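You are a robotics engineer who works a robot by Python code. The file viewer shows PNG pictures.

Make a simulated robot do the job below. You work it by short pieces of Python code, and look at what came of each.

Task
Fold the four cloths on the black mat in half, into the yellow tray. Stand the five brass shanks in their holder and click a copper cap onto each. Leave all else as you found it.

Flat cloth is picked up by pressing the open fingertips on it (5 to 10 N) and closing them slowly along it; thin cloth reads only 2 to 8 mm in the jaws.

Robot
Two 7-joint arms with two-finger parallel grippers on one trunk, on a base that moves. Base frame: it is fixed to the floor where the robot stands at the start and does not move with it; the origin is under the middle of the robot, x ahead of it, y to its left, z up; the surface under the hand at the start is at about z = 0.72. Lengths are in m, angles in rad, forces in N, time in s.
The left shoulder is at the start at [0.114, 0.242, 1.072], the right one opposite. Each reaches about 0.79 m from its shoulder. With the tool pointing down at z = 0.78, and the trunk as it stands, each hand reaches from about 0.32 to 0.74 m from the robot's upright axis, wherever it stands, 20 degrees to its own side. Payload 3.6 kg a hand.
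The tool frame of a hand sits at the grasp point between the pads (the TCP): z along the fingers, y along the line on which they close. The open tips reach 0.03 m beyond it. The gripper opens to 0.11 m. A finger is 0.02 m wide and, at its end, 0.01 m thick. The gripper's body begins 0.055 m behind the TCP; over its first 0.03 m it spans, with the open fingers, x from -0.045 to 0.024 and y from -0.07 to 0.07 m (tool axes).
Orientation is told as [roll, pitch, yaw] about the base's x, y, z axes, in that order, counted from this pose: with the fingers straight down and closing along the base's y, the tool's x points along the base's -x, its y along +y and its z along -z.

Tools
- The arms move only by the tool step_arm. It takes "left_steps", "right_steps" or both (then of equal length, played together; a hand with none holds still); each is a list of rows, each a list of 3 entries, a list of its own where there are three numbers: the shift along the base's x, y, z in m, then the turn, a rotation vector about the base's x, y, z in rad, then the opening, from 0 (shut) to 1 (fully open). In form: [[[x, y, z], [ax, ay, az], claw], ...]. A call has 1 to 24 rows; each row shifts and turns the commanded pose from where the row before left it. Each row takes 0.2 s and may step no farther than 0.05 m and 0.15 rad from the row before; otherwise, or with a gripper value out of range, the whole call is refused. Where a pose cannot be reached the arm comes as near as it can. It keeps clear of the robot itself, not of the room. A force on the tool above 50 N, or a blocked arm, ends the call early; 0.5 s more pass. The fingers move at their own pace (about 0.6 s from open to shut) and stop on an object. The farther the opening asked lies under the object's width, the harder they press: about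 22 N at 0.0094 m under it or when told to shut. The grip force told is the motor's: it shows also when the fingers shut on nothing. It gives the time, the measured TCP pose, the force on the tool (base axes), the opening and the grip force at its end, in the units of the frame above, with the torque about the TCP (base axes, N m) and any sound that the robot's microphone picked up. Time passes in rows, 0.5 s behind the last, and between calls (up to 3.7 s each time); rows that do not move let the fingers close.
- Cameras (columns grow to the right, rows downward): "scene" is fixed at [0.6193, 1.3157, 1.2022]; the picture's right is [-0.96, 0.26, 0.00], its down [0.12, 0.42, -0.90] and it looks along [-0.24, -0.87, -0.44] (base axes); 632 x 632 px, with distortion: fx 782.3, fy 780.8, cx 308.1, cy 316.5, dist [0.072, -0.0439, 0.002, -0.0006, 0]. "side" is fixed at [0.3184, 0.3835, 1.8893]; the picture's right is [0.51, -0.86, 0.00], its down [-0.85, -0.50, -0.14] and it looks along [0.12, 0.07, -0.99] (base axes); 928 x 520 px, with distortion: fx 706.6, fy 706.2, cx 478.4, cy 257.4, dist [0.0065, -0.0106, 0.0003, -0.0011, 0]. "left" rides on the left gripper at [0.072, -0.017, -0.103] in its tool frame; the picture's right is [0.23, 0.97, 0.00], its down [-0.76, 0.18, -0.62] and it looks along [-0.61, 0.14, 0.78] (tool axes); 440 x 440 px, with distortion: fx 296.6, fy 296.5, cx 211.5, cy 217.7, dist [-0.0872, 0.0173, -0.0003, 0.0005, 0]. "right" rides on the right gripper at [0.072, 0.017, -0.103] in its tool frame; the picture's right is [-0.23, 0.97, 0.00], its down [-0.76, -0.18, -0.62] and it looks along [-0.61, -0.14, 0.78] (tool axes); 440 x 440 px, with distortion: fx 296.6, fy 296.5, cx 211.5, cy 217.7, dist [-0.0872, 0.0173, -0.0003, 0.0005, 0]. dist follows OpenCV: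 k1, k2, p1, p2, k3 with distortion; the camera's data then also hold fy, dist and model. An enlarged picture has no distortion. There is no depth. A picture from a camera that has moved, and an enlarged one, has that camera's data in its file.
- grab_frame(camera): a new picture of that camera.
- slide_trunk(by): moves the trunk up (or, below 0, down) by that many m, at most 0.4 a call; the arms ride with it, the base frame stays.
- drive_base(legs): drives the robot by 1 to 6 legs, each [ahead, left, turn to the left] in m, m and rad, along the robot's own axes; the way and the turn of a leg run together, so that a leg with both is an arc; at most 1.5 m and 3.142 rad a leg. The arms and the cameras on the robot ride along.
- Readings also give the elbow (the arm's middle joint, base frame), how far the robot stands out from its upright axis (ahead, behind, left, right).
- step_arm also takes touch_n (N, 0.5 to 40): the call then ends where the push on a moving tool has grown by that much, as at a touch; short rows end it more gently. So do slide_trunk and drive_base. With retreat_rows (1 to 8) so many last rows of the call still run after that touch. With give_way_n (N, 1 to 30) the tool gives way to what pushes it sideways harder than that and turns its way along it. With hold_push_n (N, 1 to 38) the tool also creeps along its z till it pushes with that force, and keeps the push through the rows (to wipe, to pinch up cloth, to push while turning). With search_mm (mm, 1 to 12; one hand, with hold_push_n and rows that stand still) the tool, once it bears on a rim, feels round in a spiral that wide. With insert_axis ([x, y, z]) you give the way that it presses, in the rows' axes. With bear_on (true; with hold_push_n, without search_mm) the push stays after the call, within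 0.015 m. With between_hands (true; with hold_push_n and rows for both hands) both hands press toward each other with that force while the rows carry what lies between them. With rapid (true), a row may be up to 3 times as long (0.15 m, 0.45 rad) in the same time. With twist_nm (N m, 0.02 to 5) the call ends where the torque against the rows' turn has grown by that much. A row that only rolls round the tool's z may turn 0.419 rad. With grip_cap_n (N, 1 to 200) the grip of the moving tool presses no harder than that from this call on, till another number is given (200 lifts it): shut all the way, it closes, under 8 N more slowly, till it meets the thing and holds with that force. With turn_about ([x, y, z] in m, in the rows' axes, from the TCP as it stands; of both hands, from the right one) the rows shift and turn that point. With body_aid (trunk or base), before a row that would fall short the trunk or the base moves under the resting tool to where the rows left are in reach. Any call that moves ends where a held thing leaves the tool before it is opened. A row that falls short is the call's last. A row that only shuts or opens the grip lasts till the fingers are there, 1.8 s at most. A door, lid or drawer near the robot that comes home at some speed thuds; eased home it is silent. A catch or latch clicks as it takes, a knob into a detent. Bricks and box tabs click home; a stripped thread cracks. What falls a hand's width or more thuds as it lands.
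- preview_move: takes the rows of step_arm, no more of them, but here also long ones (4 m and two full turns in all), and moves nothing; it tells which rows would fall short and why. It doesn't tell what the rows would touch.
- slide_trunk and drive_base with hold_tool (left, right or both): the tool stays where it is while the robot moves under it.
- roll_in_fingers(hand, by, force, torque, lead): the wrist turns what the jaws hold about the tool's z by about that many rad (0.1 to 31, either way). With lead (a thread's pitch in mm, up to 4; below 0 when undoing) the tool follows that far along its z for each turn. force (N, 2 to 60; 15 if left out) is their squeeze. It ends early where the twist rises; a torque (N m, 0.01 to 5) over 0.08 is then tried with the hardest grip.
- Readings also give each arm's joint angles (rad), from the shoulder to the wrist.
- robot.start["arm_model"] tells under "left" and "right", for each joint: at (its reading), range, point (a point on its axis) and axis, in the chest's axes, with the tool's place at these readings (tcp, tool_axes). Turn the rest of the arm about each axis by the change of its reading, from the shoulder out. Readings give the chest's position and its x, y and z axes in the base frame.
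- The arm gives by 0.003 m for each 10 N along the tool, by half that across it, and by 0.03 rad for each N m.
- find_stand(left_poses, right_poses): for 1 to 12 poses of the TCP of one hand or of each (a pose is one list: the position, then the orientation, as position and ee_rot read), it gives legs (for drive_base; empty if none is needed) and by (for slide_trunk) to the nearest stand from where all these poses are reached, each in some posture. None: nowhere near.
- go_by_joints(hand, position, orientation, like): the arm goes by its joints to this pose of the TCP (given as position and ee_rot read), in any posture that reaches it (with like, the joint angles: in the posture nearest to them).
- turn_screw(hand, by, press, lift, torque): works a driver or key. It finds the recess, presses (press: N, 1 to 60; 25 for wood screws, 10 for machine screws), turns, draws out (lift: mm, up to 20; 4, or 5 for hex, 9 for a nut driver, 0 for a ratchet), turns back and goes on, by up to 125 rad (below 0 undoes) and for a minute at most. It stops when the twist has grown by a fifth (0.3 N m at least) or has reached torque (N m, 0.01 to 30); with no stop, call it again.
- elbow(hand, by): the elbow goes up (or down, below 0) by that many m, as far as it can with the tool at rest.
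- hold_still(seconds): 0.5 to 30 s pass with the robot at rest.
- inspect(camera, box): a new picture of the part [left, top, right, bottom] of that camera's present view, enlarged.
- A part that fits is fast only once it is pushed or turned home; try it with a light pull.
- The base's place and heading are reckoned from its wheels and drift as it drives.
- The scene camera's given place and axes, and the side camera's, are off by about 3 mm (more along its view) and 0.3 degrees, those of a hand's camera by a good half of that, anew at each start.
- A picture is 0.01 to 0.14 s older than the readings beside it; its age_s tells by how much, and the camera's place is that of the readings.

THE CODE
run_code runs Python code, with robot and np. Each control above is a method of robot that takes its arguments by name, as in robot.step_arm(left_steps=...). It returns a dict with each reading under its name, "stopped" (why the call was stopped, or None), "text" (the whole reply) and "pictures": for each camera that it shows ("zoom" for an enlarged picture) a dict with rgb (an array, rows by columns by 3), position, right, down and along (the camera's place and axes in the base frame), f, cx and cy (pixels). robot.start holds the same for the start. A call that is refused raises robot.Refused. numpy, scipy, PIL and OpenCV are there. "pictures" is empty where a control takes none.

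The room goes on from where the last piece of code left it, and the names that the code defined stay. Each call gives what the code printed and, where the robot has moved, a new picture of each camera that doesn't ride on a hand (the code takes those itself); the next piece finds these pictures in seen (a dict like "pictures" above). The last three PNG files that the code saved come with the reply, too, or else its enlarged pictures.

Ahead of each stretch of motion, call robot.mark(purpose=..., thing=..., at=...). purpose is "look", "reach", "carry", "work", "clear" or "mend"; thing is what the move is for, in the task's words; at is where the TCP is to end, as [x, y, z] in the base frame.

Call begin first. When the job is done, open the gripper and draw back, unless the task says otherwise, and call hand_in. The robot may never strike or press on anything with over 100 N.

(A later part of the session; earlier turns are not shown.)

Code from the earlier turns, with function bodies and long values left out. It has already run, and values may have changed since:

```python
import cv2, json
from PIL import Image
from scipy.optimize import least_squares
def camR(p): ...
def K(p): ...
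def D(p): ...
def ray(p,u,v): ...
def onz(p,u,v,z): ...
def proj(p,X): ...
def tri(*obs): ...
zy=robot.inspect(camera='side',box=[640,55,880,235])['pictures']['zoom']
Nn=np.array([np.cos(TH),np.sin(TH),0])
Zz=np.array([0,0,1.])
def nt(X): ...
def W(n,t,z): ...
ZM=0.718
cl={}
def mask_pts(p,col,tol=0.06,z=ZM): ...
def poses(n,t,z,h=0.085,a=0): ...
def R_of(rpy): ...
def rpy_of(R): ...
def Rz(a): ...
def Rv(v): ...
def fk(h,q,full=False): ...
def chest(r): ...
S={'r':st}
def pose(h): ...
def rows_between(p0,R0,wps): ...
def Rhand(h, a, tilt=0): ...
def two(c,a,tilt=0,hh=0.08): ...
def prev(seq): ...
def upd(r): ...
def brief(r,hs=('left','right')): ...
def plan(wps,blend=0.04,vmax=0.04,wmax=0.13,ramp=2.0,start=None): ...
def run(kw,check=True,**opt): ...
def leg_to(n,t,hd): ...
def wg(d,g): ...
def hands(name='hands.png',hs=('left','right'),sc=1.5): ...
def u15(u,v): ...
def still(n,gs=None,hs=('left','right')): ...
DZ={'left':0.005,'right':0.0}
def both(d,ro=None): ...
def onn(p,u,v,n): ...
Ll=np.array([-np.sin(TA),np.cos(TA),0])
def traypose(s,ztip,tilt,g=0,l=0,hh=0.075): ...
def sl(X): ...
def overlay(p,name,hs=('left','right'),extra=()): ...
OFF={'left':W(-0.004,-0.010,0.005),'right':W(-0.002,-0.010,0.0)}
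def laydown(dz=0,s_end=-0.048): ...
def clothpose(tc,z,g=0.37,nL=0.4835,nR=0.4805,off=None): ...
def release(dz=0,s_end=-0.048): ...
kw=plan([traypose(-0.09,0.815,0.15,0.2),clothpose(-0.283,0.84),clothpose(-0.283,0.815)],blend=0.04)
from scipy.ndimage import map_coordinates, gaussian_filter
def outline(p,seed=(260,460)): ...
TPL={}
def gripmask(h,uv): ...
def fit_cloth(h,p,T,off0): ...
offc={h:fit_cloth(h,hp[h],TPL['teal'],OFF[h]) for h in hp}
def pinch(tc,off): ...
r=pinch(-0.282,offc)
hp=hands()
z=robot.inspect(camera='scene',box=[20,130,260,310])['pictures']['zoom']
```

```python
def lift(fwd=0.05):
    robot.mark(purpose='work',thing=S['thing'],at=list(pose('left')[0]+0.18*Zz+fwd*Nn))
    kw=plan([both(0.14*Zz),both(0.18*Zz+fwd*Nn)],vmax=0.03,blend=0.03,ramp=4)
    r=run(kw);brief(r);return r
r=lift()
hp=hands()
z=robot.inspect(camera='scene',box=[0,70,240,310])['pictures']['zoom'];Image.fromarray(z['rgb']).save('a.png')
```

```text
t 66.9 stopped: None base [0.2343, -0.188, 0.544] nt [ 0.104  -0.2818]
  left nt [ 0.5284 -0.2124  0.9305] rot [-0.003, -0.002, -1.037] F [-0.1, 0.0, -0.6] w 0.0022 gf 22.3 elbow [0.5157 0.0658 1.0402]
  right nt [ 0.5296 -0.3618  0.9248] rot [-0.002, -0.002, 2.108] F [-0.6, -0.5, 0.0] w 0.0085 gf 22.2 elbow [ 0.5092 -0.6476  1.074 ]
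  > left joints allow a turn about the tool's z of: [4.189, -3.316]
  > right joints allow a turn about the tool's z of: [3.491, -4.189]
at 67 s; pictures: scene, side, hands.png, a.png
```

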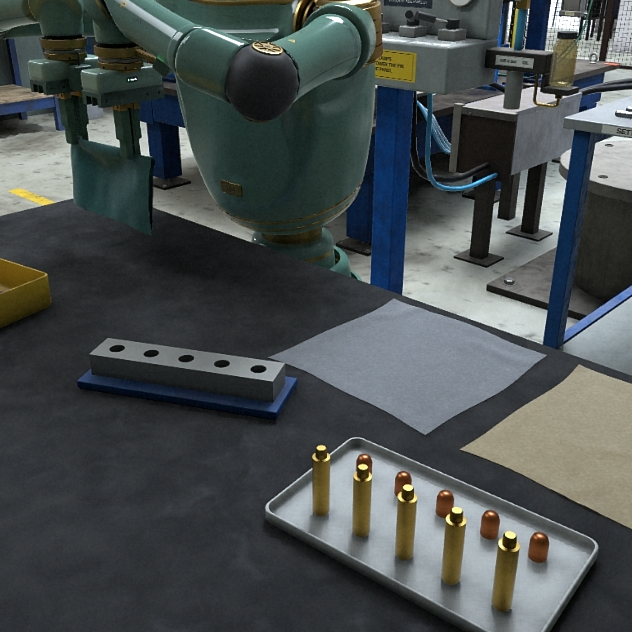

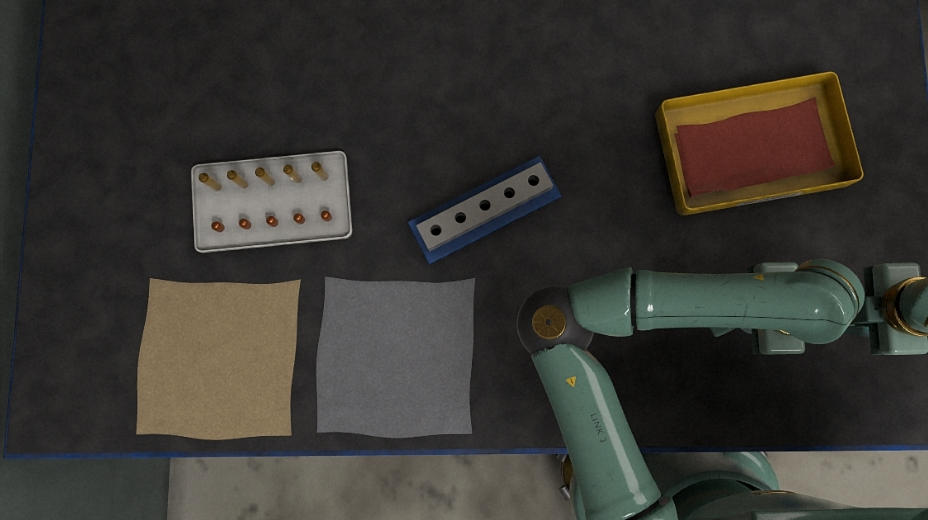

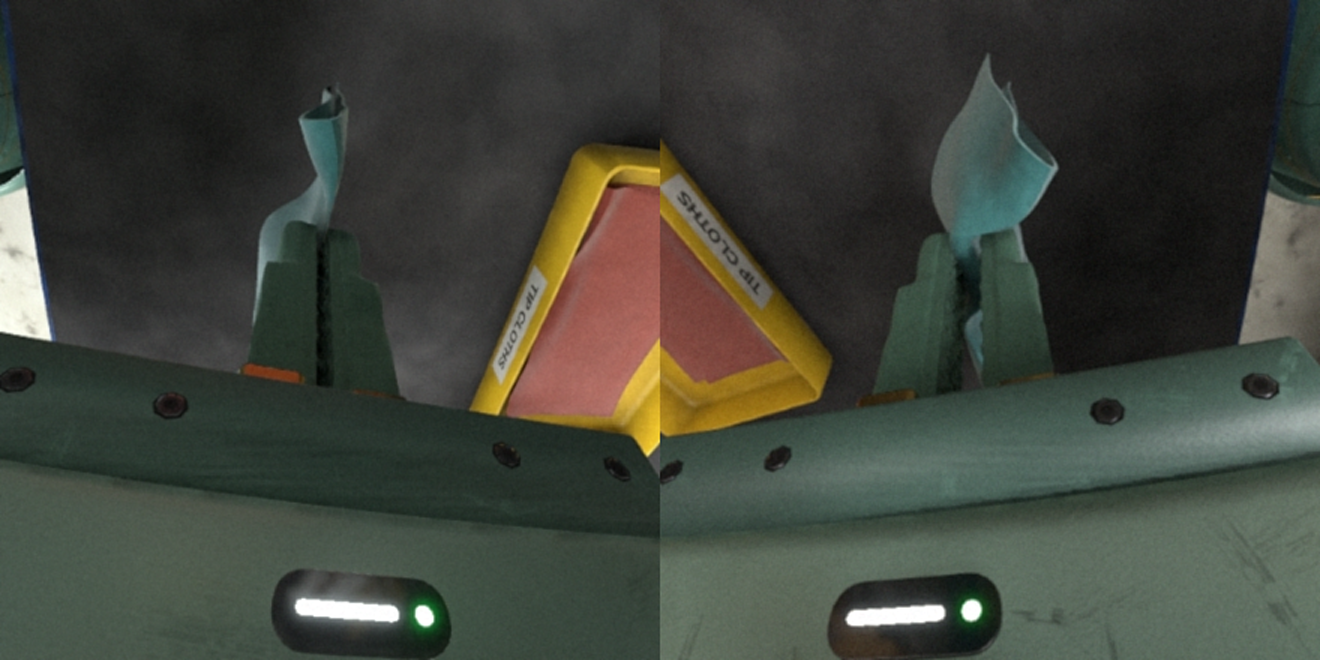

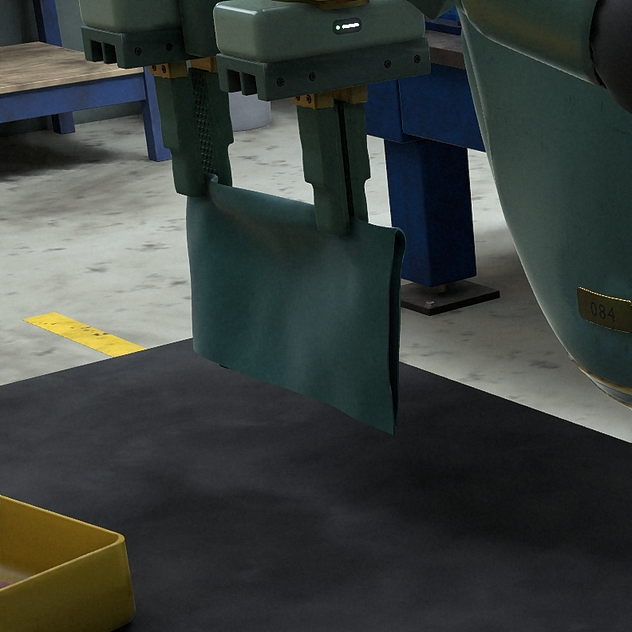

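```python
print([sl(onz(zy,*uv,0.724)) for uv in [(224,203),(217,227),(623,122),(679,317),(265,409)]])
OFF={'left':W(-0.004,-0.008,0.005),'right':W(-0.001,-0.008,0.0)}
def laydown(dz=0,s_end=-0.047):
    return [traypose(0.052,0.833+dz,0.6),traypose(0.035,0.820+dz,0.58),traypose(-0.02,0.767+dz,0.42),traypose(s_end,0.737+dz,0.26)]
def toTray(dz):
    robot.mark(purpose='carry',thing=S['thing'],at=list(laydown(dz)[-1]['left'][0]))
    kw=plan([traypose(0.02,0.897,0.55),traypose(0.052,0.862+dz,0.6)],vmax=0.035,blend=0.03)
    r=run(kw);brief(r)
def down(dz):
    r=run(plan(laydown(dz),vmax=0.016,blend=0.012));brief(r)
toTray(0.005);hp=hands('b.png');down(0.005)
hp=hands()
z=robot.inspect(camera='side',box=[640,55,880,235])['pictures']['zoom'];overlay(z,'a.png')
```

```text
[array([0.0586, 0.1197, 0.724 ]), array([0.0449, 0.127 , 0.724 ]), array([ 0.0658, -0.1265,  0.724 ]), array([-0.0571, -0.1297,  0.724 ]), array([-0.0683,  0.1232,  0.724 ])]
t 70.5 stopped: None base [0.2343, -0.188, 0.544] nt [ 0.104  -0.2818]
  left nt [ 0.8468 -0.2354  0.8959] rot [0.597, 0.002, -0.855] F [-0.5, -0.2, -1.5] w 0.0022 gf 21.8 elbow [ 0.5255 -0.0671  1.0009]
  right nt [ 0.8747 -0.3837  0.8909] rot [-0.601, 0.0, 2.281] F [-0.4, 0.4, -0.8] w 0.0085 gf 22.6 elbow [ 0.5253 -0.5527  1.002 ]
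  > left joints allow a turn about the tool's z of: [2.967, -3.491]
  > right joints allow a turn about the tool's z of: [4.189, -2.269]
t 73.9 stopped: None base [0.2343, -0.188, 0.544] nt [ 0.104  -0.2818]
  left nt [ 0.7572 -0.2506  0.7756] rot [0.263, -0.005, -0.866] F [0.3, 0.1, -1.1] w 0.0022 gf 21.9 elbow [ 0.501  -0.0572  0.9301]
  right nt [ 0.7857 -0.3975  0.771 ] rot [-0.255, 0.002, 2.279] F [-0.5, -0.1, -0.3] w 0.0085 gf 21.4 elbow [ 0.5036 -0.5756  0.9459]
  > left joints allow a turn about the tool's z of: [2.967, -3.316]
  > right joints allow a turn about the tool's z of: [3.491, -2.443]
at 74 s; pictures: scene, side, b.png, hands.png, a.png
```

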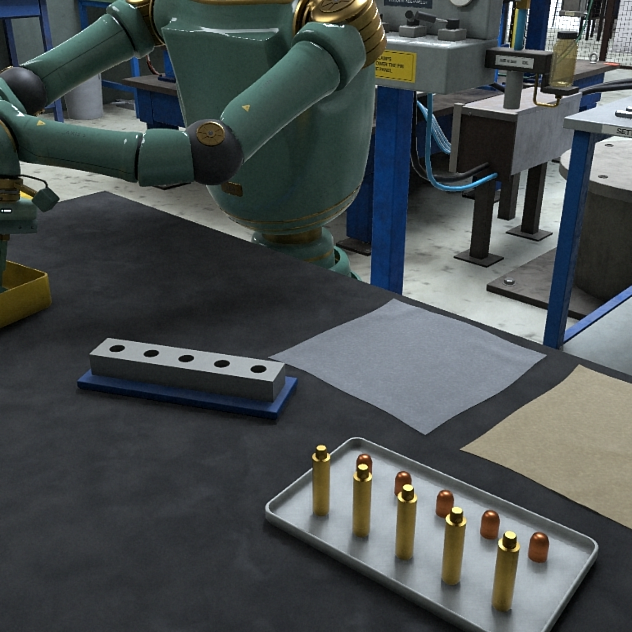

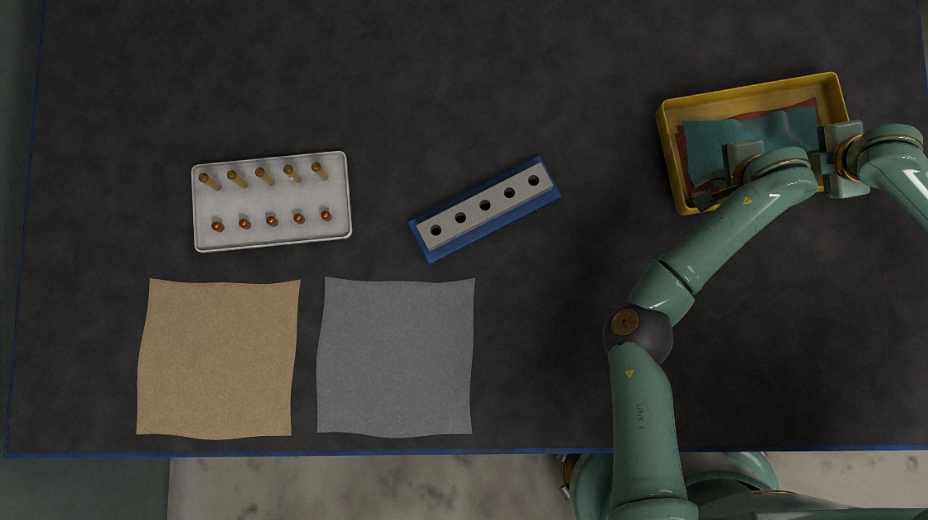

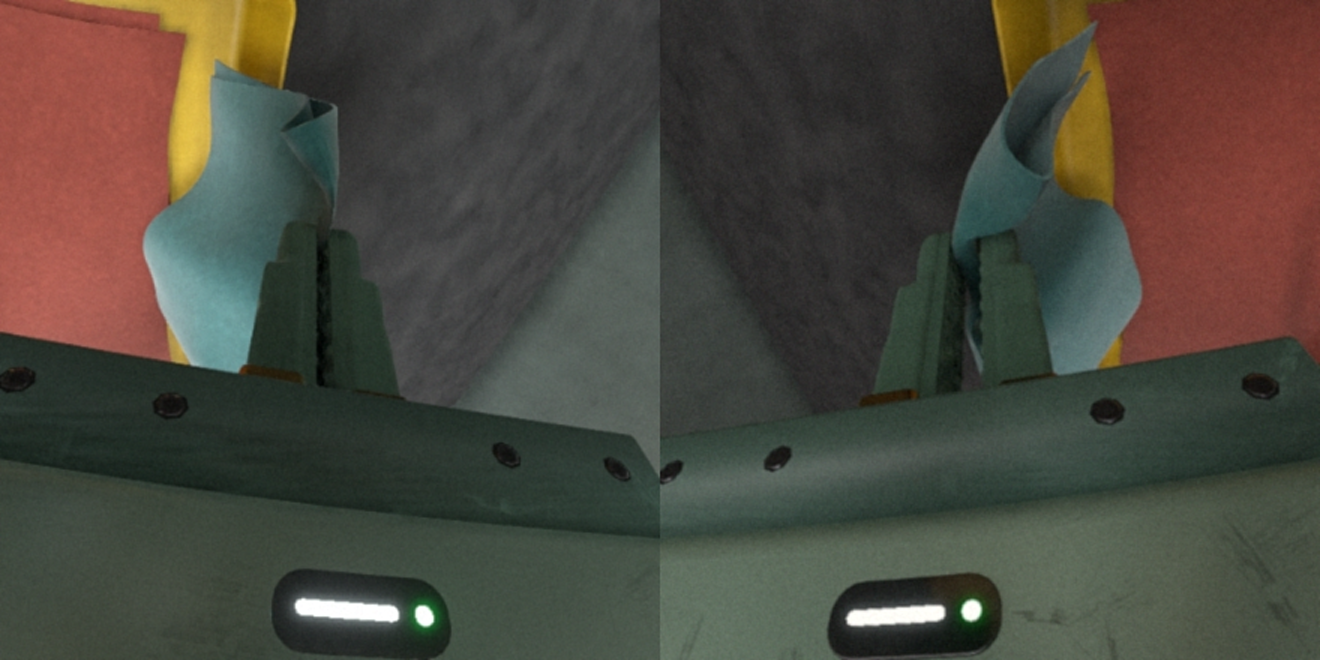

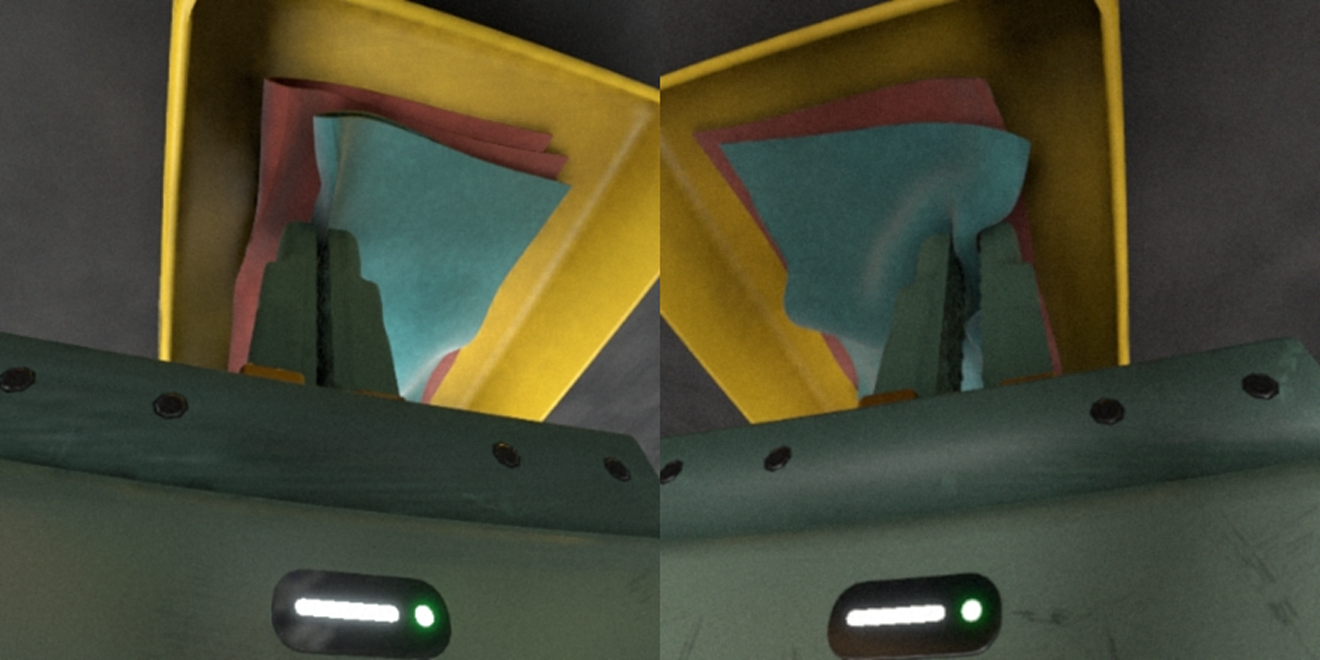

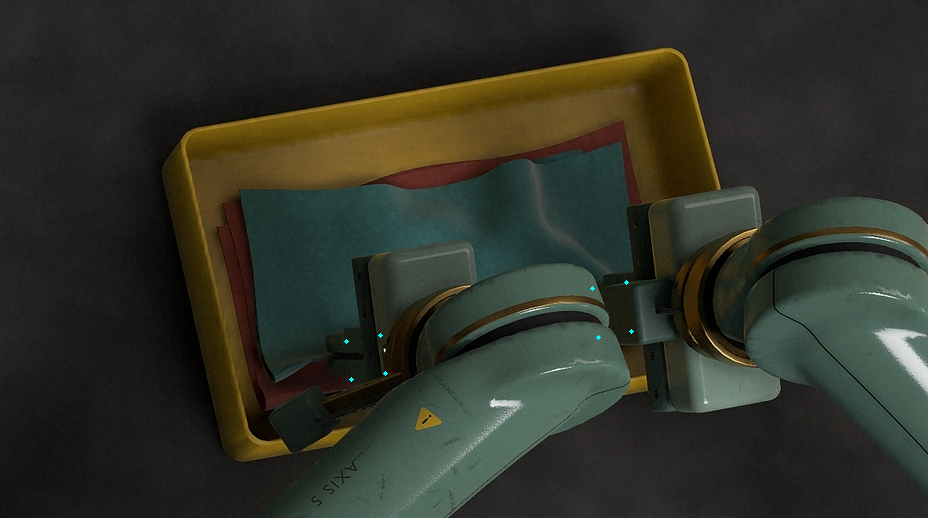

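```python
z=robot.inspect(camera='side',box=[700,90,830,160])['pictures']['zoom'];Image.fromarray(z['rgb']).save('a.png')
z=robot.inspect(camera='left',box=[230,150,380,300])['pictures']['zoom'];z2=robot.inspect(camera='right',box=[30,130,180,280])['pictures']['zoom']
Image.fromarray(np.hstack([z['rgb'],z2['rgb']])).save('b.png')
```

```text
at 74 s; pictures: a.png, b.png
```

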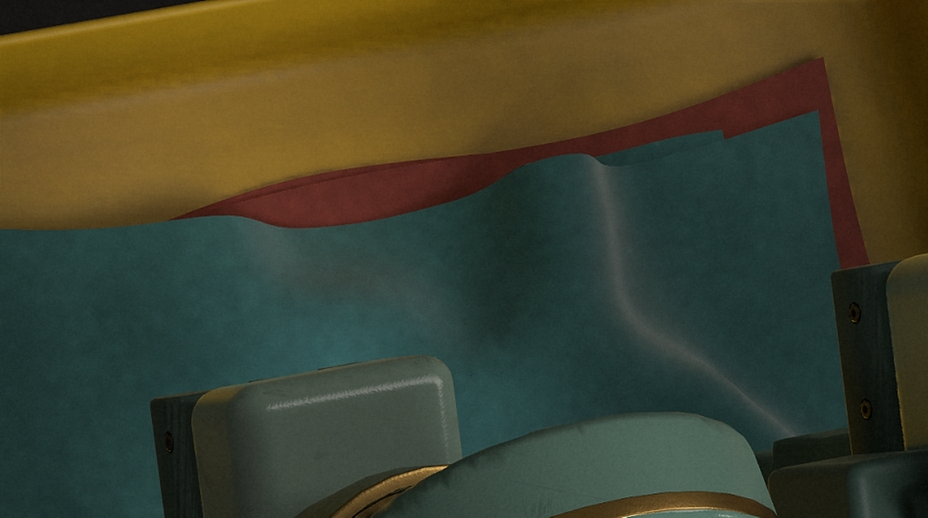

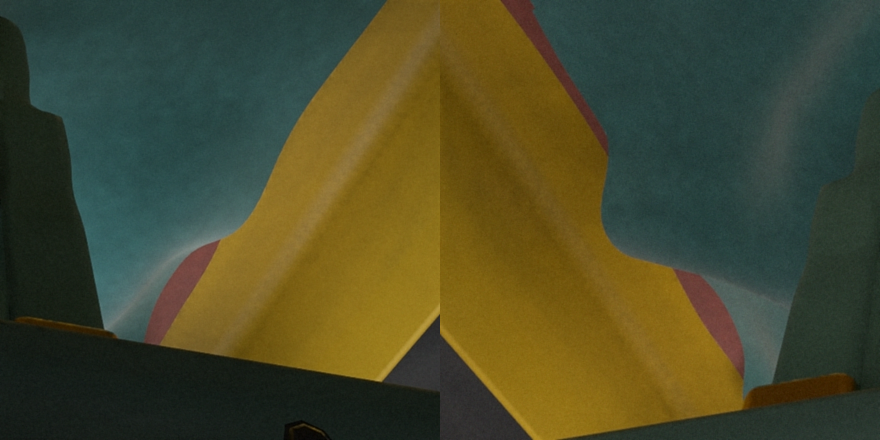

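```python
robot.mark(purpose='clear',thing=S['thing'],at=list(pose('right')[0]-0.006*Zz))
r=run({'right_steps':[[[0,0,-0.003],[0,0,0],0],[[0,0,-0.003],[0,0,0],0],[[0,0,0],[0,0,0],0.15],[[0,0,0],[0,0,0],0.15]]});brief(r)
hp=hands()
z=robot.inspect(camera='side',box=[700,90,830,160])['pictures']['zoom'];Image.fromarray(z['rgb']).save('a.png')
```

```text
t 75.0 stopped: None base [0.2343, -0.188, 0.544] nt [ 0.104  -0.2818]
  left nt [ 0.757  -0.2503  0.7761] rot [0.265, -0.005, -0.866] F [0.1, 0.0, -1.0] w 0.0022 gf 22.1 elbow [ 0.5003 -0.0567  0.9299]
  right nt [ 0.7855 -0.3973  0.7655] rot [-0.253, 0.002, 2.279] F [-0.4, 0.0, -0.7] w 0.0166 gf 0.1 elbow [ 0.503  -0.5744  0.943 ]
  > right joints allow a turn about the tool's z of: [4.014, -2.443]
at 75 s; pictures: scene, side, hands.png, a.png
```

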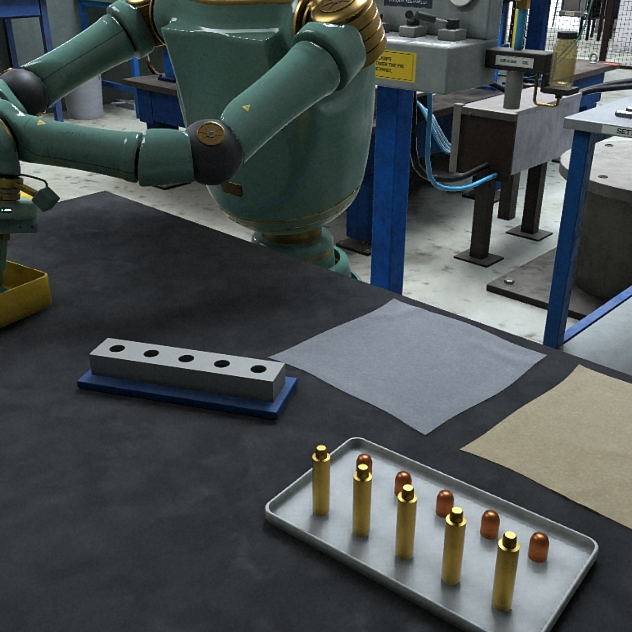

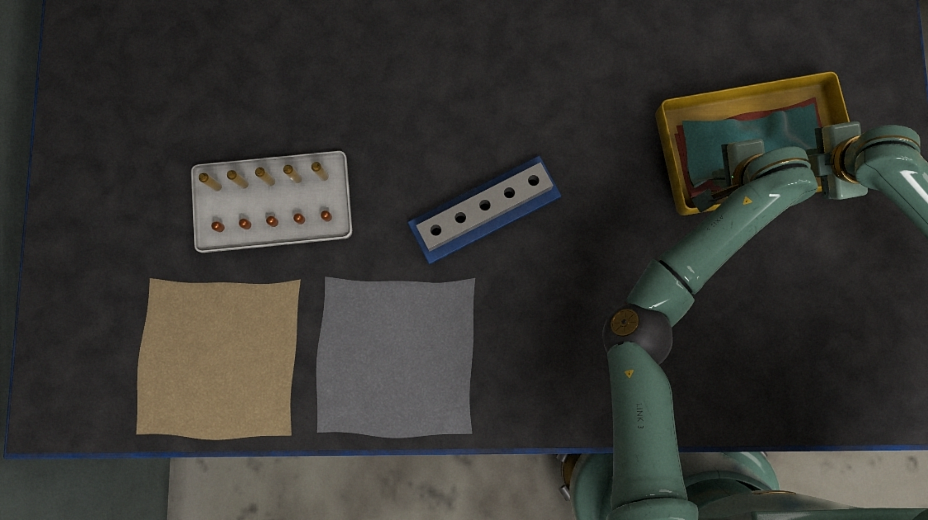

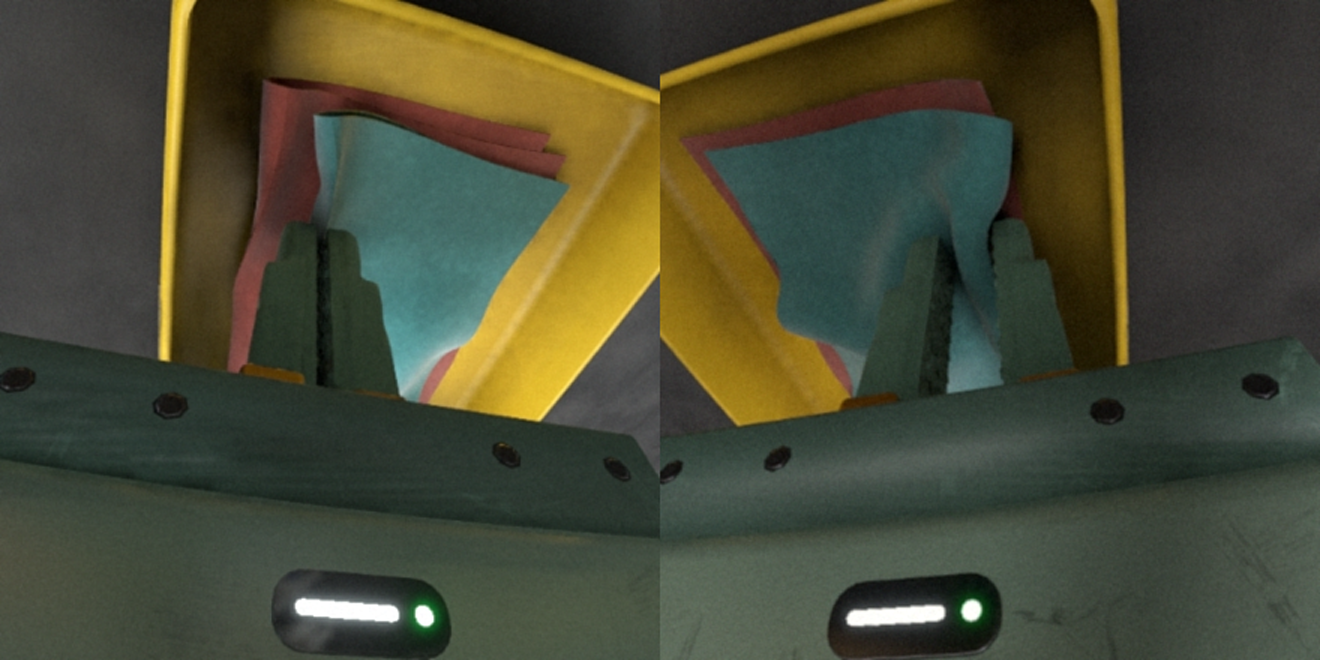

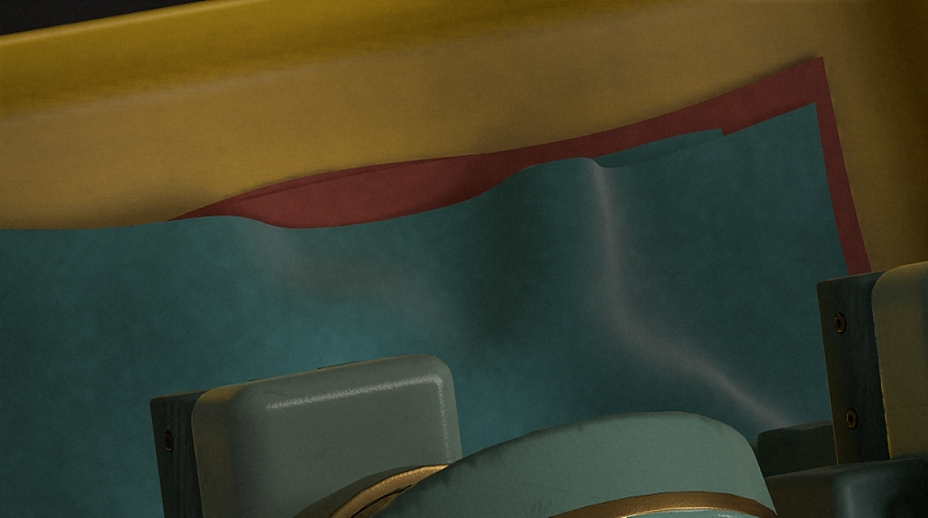

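```python
robot.mark(purpose='mend',thing=S['thing'],at=list(pose('right')[0]))
r=run(still(2,[0,0],hs=('right',)));brief(r)
hp=hands()
z=robot.inspect(camera='right',box=[120,50,280,210])['pictures']['zoom'];Image.fromarray(z['rgb']).save('a.png')
```

```text
t 75.8 stopped: None base [0.2343, -0.188, 0.544] nt [ 0.104  -0.2818]
  left nt [ 0.757  -0.2503  0.7761] rot [0.265, -0.005, -0.866] F [0.2, 0.1, -0.9] w 0.0022 gf 22.2 elbow [ 0.5003 -0.0567  0.9299]
  right nt [ 0.7854 -0.3978  0.7657] rot [-0.253, 0.002, 2.278] F [-0.5, 0.2, -0.6] w 0.0067 gf 22.0 elbow [ 0.5028 -0.5751  0.9432]
  > right joints allow a turn about the tool's z of: [4.014, -2.443]
at 76 s; pictures: scene, side, hands.png, a.png
```

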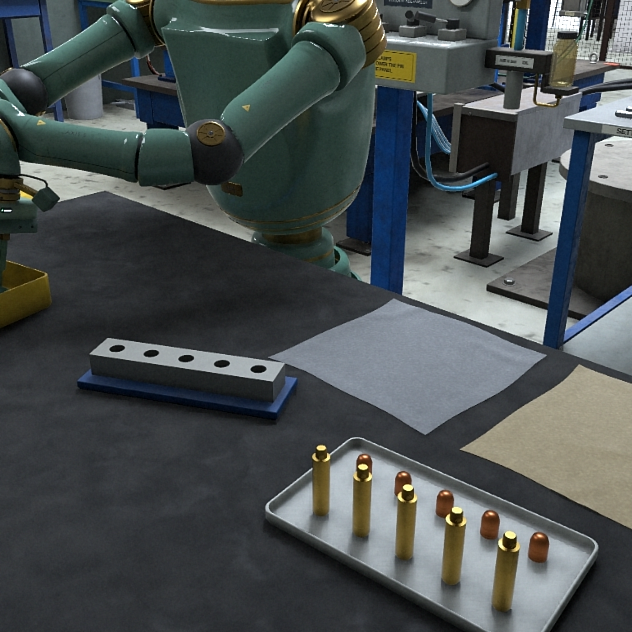

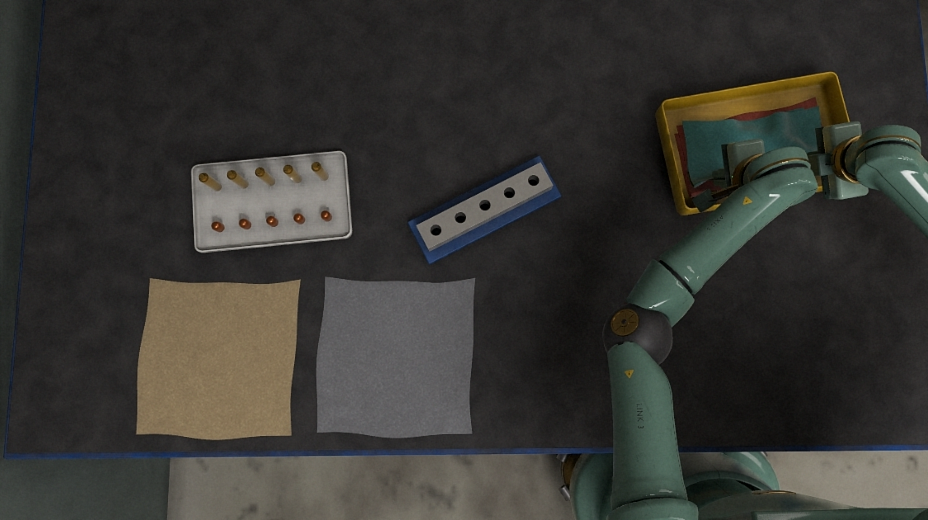

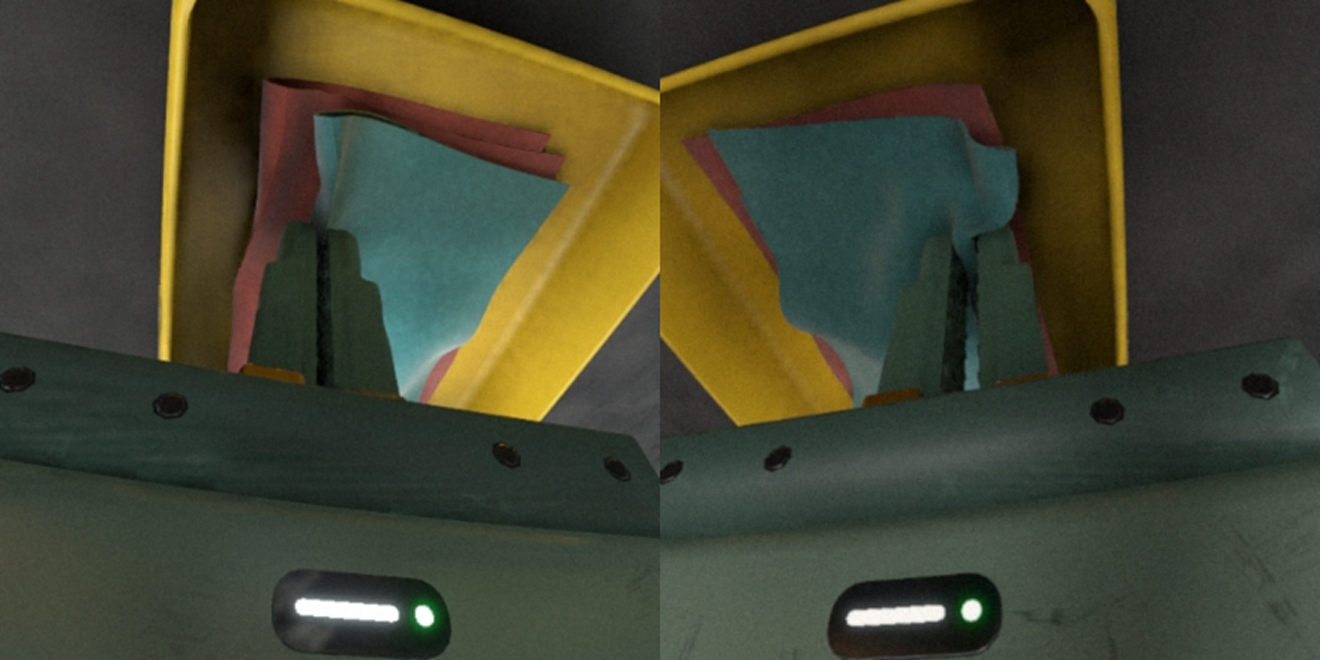

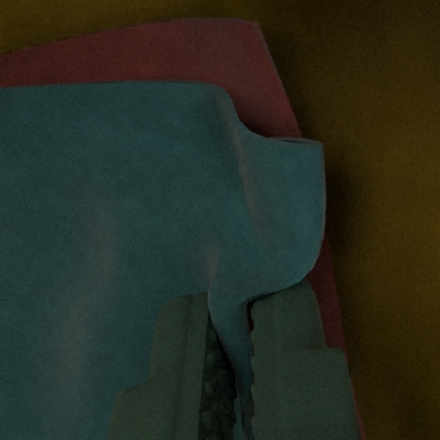

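```python
z=robot.inspect(camera='side',box=[700,90,830,160])['pictures']['zoom'];Image.fromarray(np.clip(z['rgb']*1.6,0,255).astype(np.uint8)).save('a.png')
z=robot.inspect(camera='side',box=[660,100,770,210])['pictures']['zoom'];Image.fromarray(np.clip(z['rgb']*1.6,0,255).astype(np.uint8)).save('b.png')
```

```text
at 76 s; pictures: a.png, b.png
```

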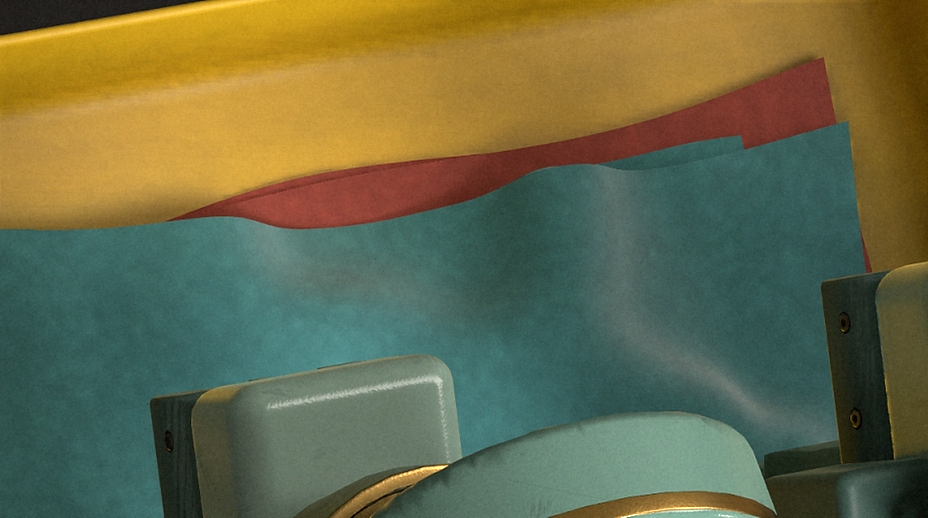

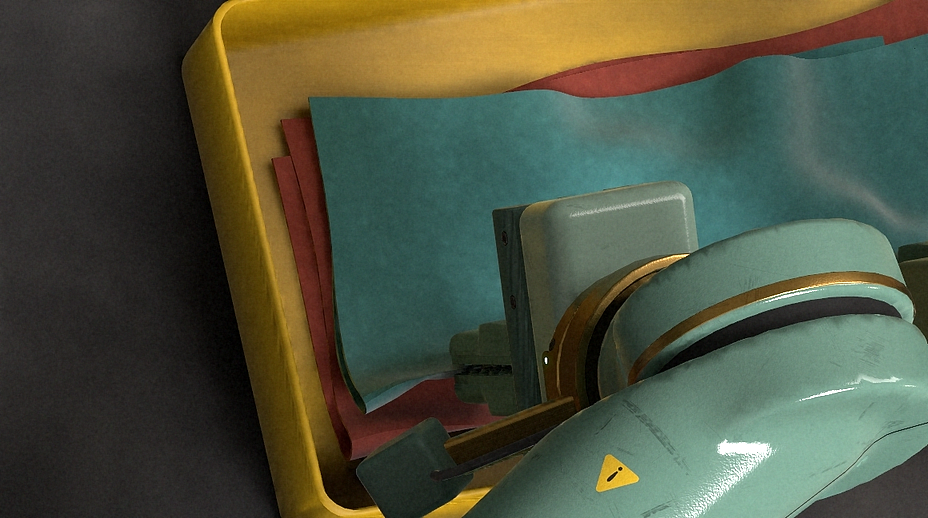

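```python
robot.mark(purpose='mend',thing=S['thing'],at=list(traypose(0.04,0.86,0.3)['left'][0]))
def lowR(d,dz=-0.004):
    d=dict(d);p,R,g=d['right'];d['right']=(p+dz*R[:,2]*-1,R,g);return d
kw=plan([lowR(traypose(-0.015,0.78,0.26)),lowR(traypose(0.035,0.85,0.35))],vmax=0.02,blend=0.02)
r=run(kw);brief(r)
hp=hands()
z=robot.inspect(camera='side',box=[660,40,900,220])['pictures']['zoom'];Image.fromarray(np.clip(z['rgb']*1.6,0,255).astype(np.uint8)).save('a.png')
```

```text
t 78.1 stopped: None base [0.2343, -0.188, 0.544] nt [ 0.104  -0.2818]
  left nt [ 0.8357 -0.2376  0.8832] rot [0.349, 0.0, -0.865] F [-0.5, -0.4, -1.2] w 0.0022 gf 21.7 elbow [ 0.525  -0.0984  1.023 ]
  right nt [ 0.8651 -0.3847  0.8741] rot [-0.356, 0.0, 2.283] F [-0.7, -0.4, -0.4] w 0.0067 gf 21.7 elbow [ 0.5315 -0.5038  1.0301]
  > left joints allow a turn about the tool's z of: [2.793, -3.316]
  > right joints allow a turn about the tool's z of: [3.84, -2.094]
at 79 s; pictures: scene, side, hands.png, a.png
```

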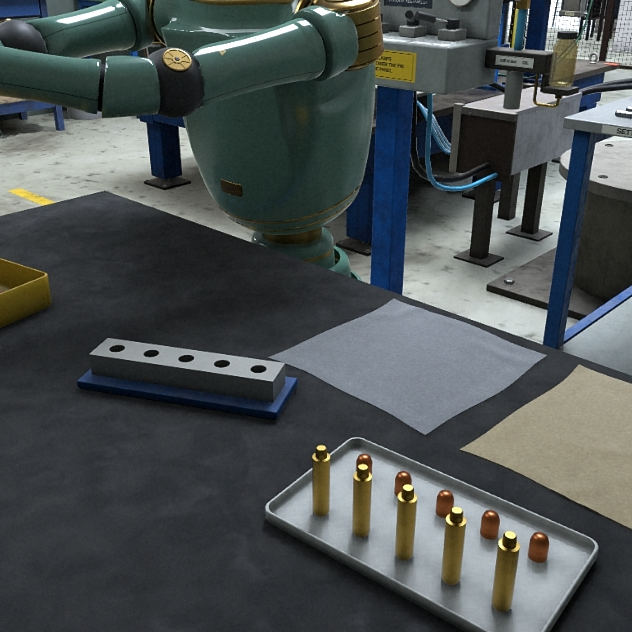

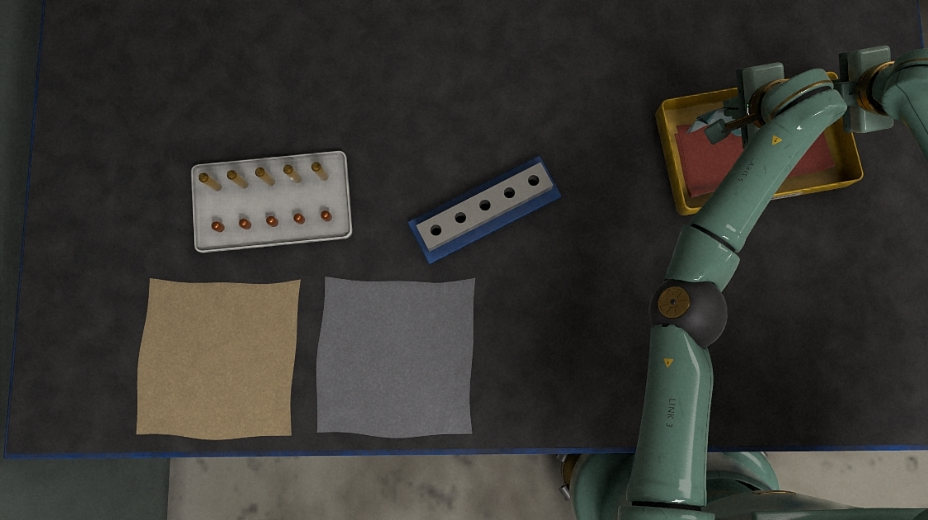

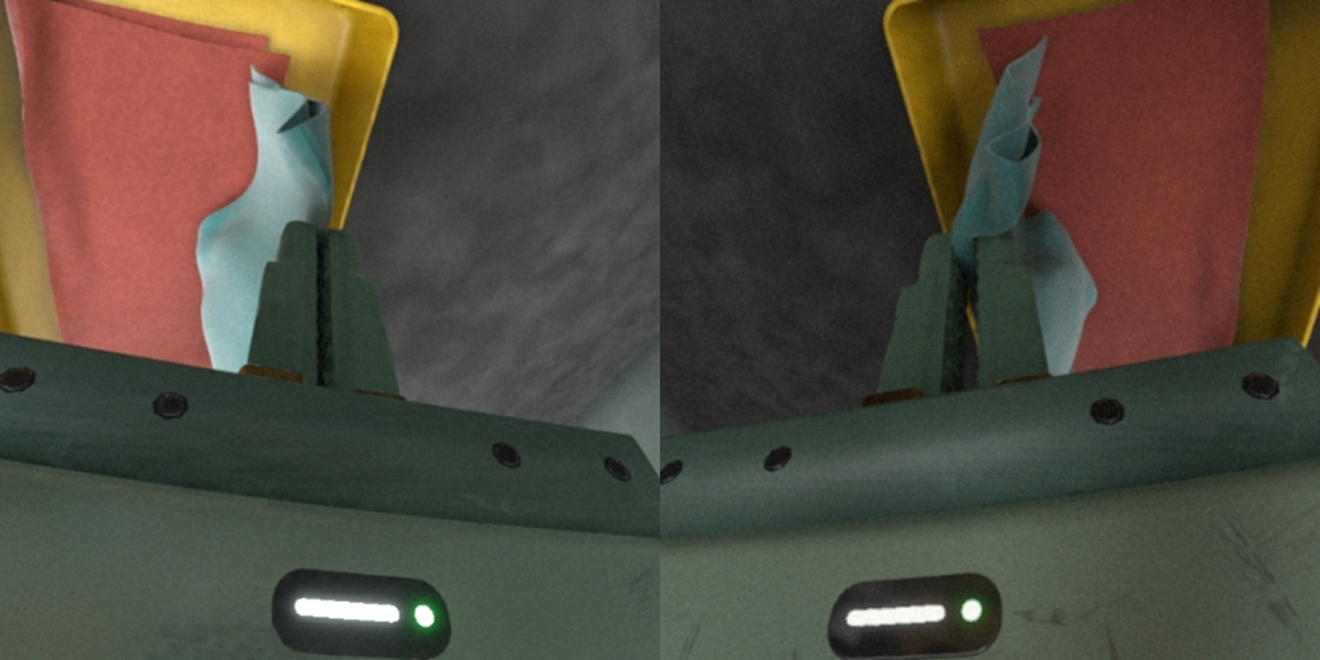

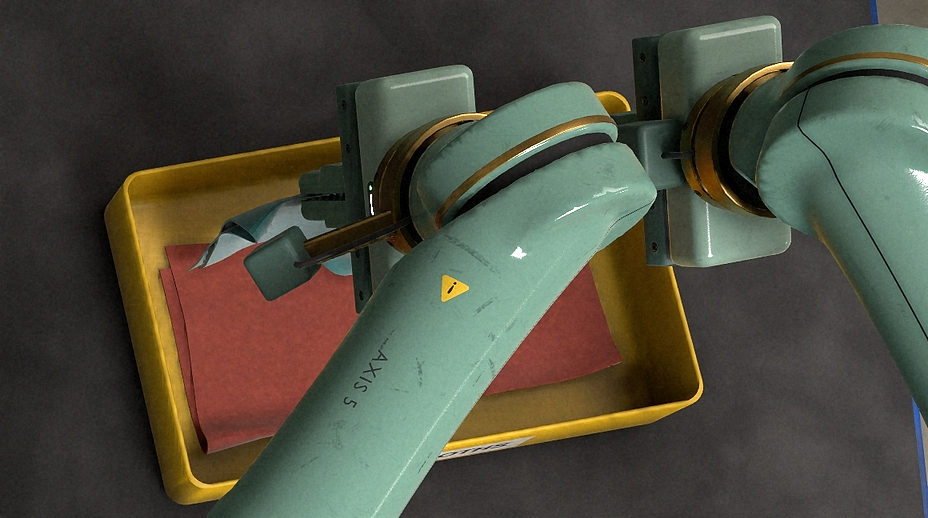

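```python
pR,RR=pose('right');tip=pR+0.03*RR[:,2]
ax=RR[:,1]*np.sign(np.cross(RR[:,1],RR[:,2])@(-Ll))
R2=Rv(ax*0.17)@RR;print('finger dir l',R2[:,2]@Ll)
tg=tip-0.007*Ll-0.03*R2[:,2]
robot.mark(purpose='mend',thing=S['thing'],at=list(tg))
kw=plan([{'right':(tg,R2,0)}],vmax=0.003,wmax=0.03,ramp=1)
r=run(kw,touch_n=3);brief(r)
hp=hands()
z=robot.inspect(camera='side',box=[660,40,900,220])['pictures']['zoom'];Image.fromarray(np.clip(z['rgb']*1.6,0,255).astype(np.uint8)).save('a.png')
```

```text
finger dir l -0.16794464308605367
t 80.6 stopped: None base [0.2343, -0.188, 0.544] nt [ 0.104  -0.2818]
  left nt [ 0.8356 -0.2373  0.8829] rot [0.349, -0.002, -0.864] F [0.2, -0.8, -1.5] w 0.0022 gf 21.7 elbow [ 0.525  -0.0984  1.023 ]
  right nt [ 0.866  -0.3855  0.8739] rot [-0.36, 0.164, 2.218] F [-0.9, 0.9, -0.5] w 0.0067 gf 22.3 elbow [ 0.5293 -0.478   1.038 ]
  > right joints allow a turn about the tool's z of: [3.665, -2.269]
at 81 s; pictures: scene, side, hands.png, a.png
```

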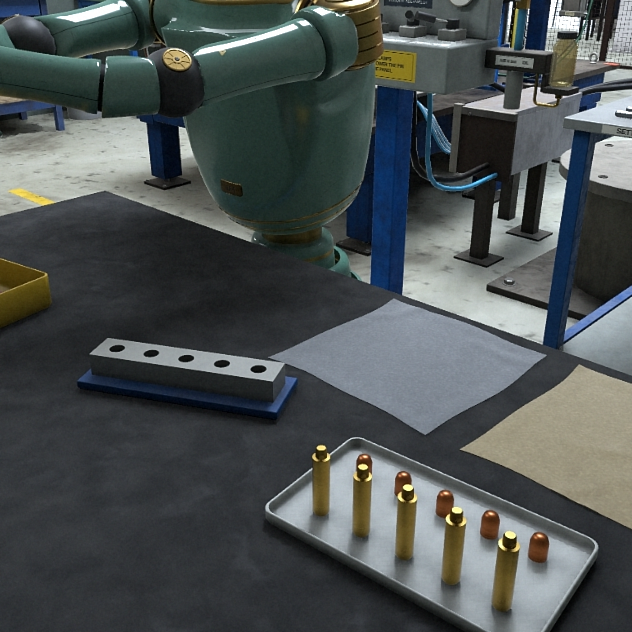

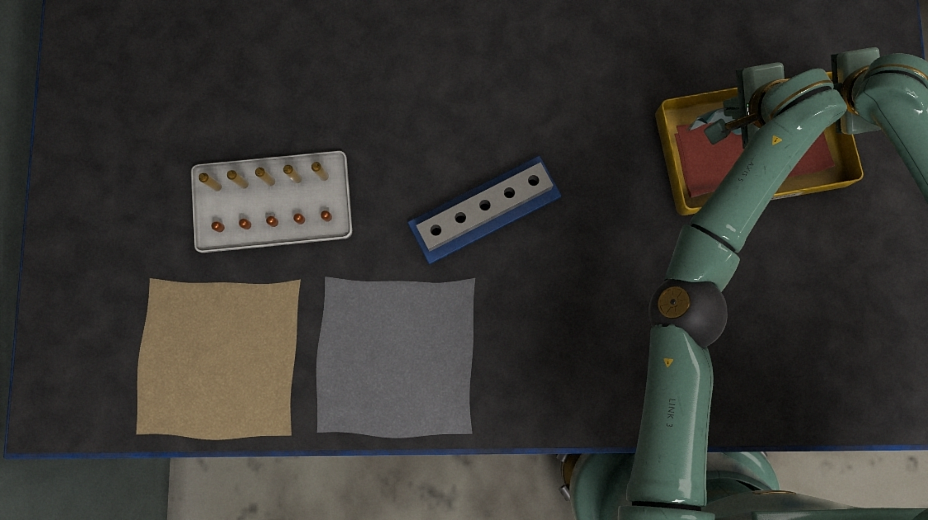

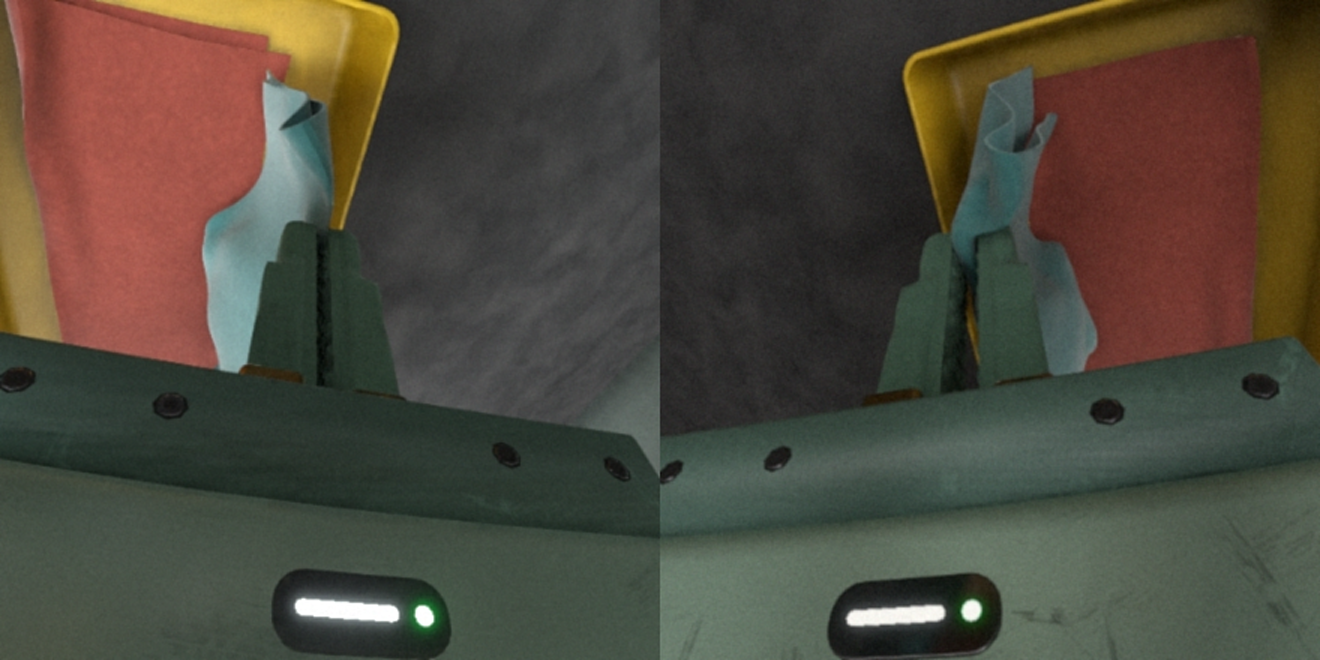

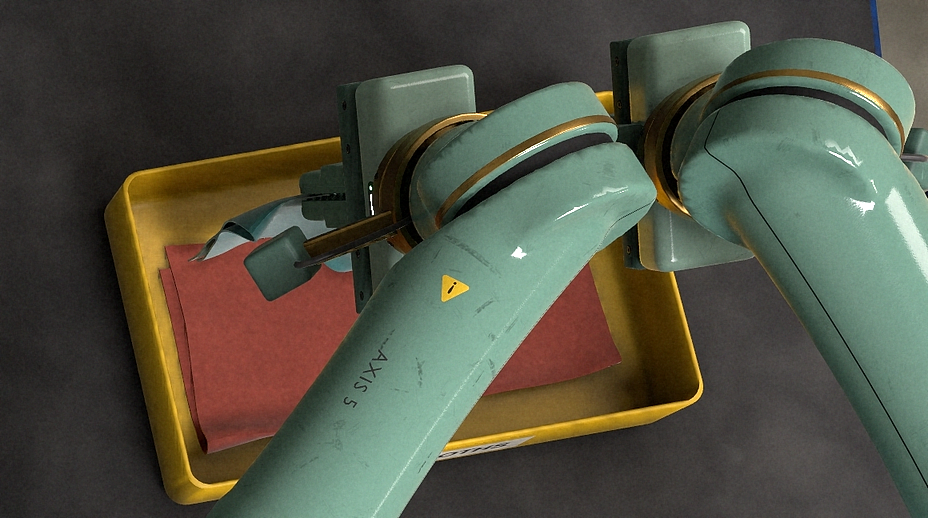

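```python
for h,uvs in dict(left=[(268,72),(263,82),(264,160),(240,200),(206,225),(203,260),(208,330),(218,368)],right=[(372,68),(396,114),(372,190),(378,240),(410,255),(437,340),(428,370)]).items():
    print(h);print(np.array([sl(onz(hp[h],*u15(*uv),0.742+DZ[h])) for uv in uvs]))
z=robot.inspect(camera='left',box=[110,30,290,260])['pictures']['zoom'];z2=robot.inspect(camera='right',box=[150,30,330,260])['pictures']['zoom']
Image.fromarray(cv2.resize(np.hstack([z['rgb'],np.clip(z2['rgb']*1.7,0,255).astype(np.uint8)]),None,fx=1.5,fy=1.5)).save('a.png')
```

```text
left
[[ 0.0349  0.1021  0.747 ]
 [ 0.0332  0.0973  0.747 ]
 [ 0.04    0.0592  0.747 ]
 [ 0.0301  0.0354  0.747 ]
 [ 0.0126  0.0192  0.747 ]
 [ 0.0126 -0.0039  0.747 ]
 [ 0.0197 -0.0593  0.747 ]
 [ 0.0297 -0.0969  0.747 ]]
right
[[ 0.0359 -0.1422  0.742 ]
 [ 0.0277 -0.1195  0.742 ]
 [ 0.0467 -0.0839  0.742 ]
 [ 0.0482 -0.0553  0.742 ]
 [ 0.0311 -0.0448  0.742 ]
 [ 0.0216  0.0119  0.742 ]
 [ 0.0296  0.0349  0.742 ]]
at 81 s; pictures: a.png
```

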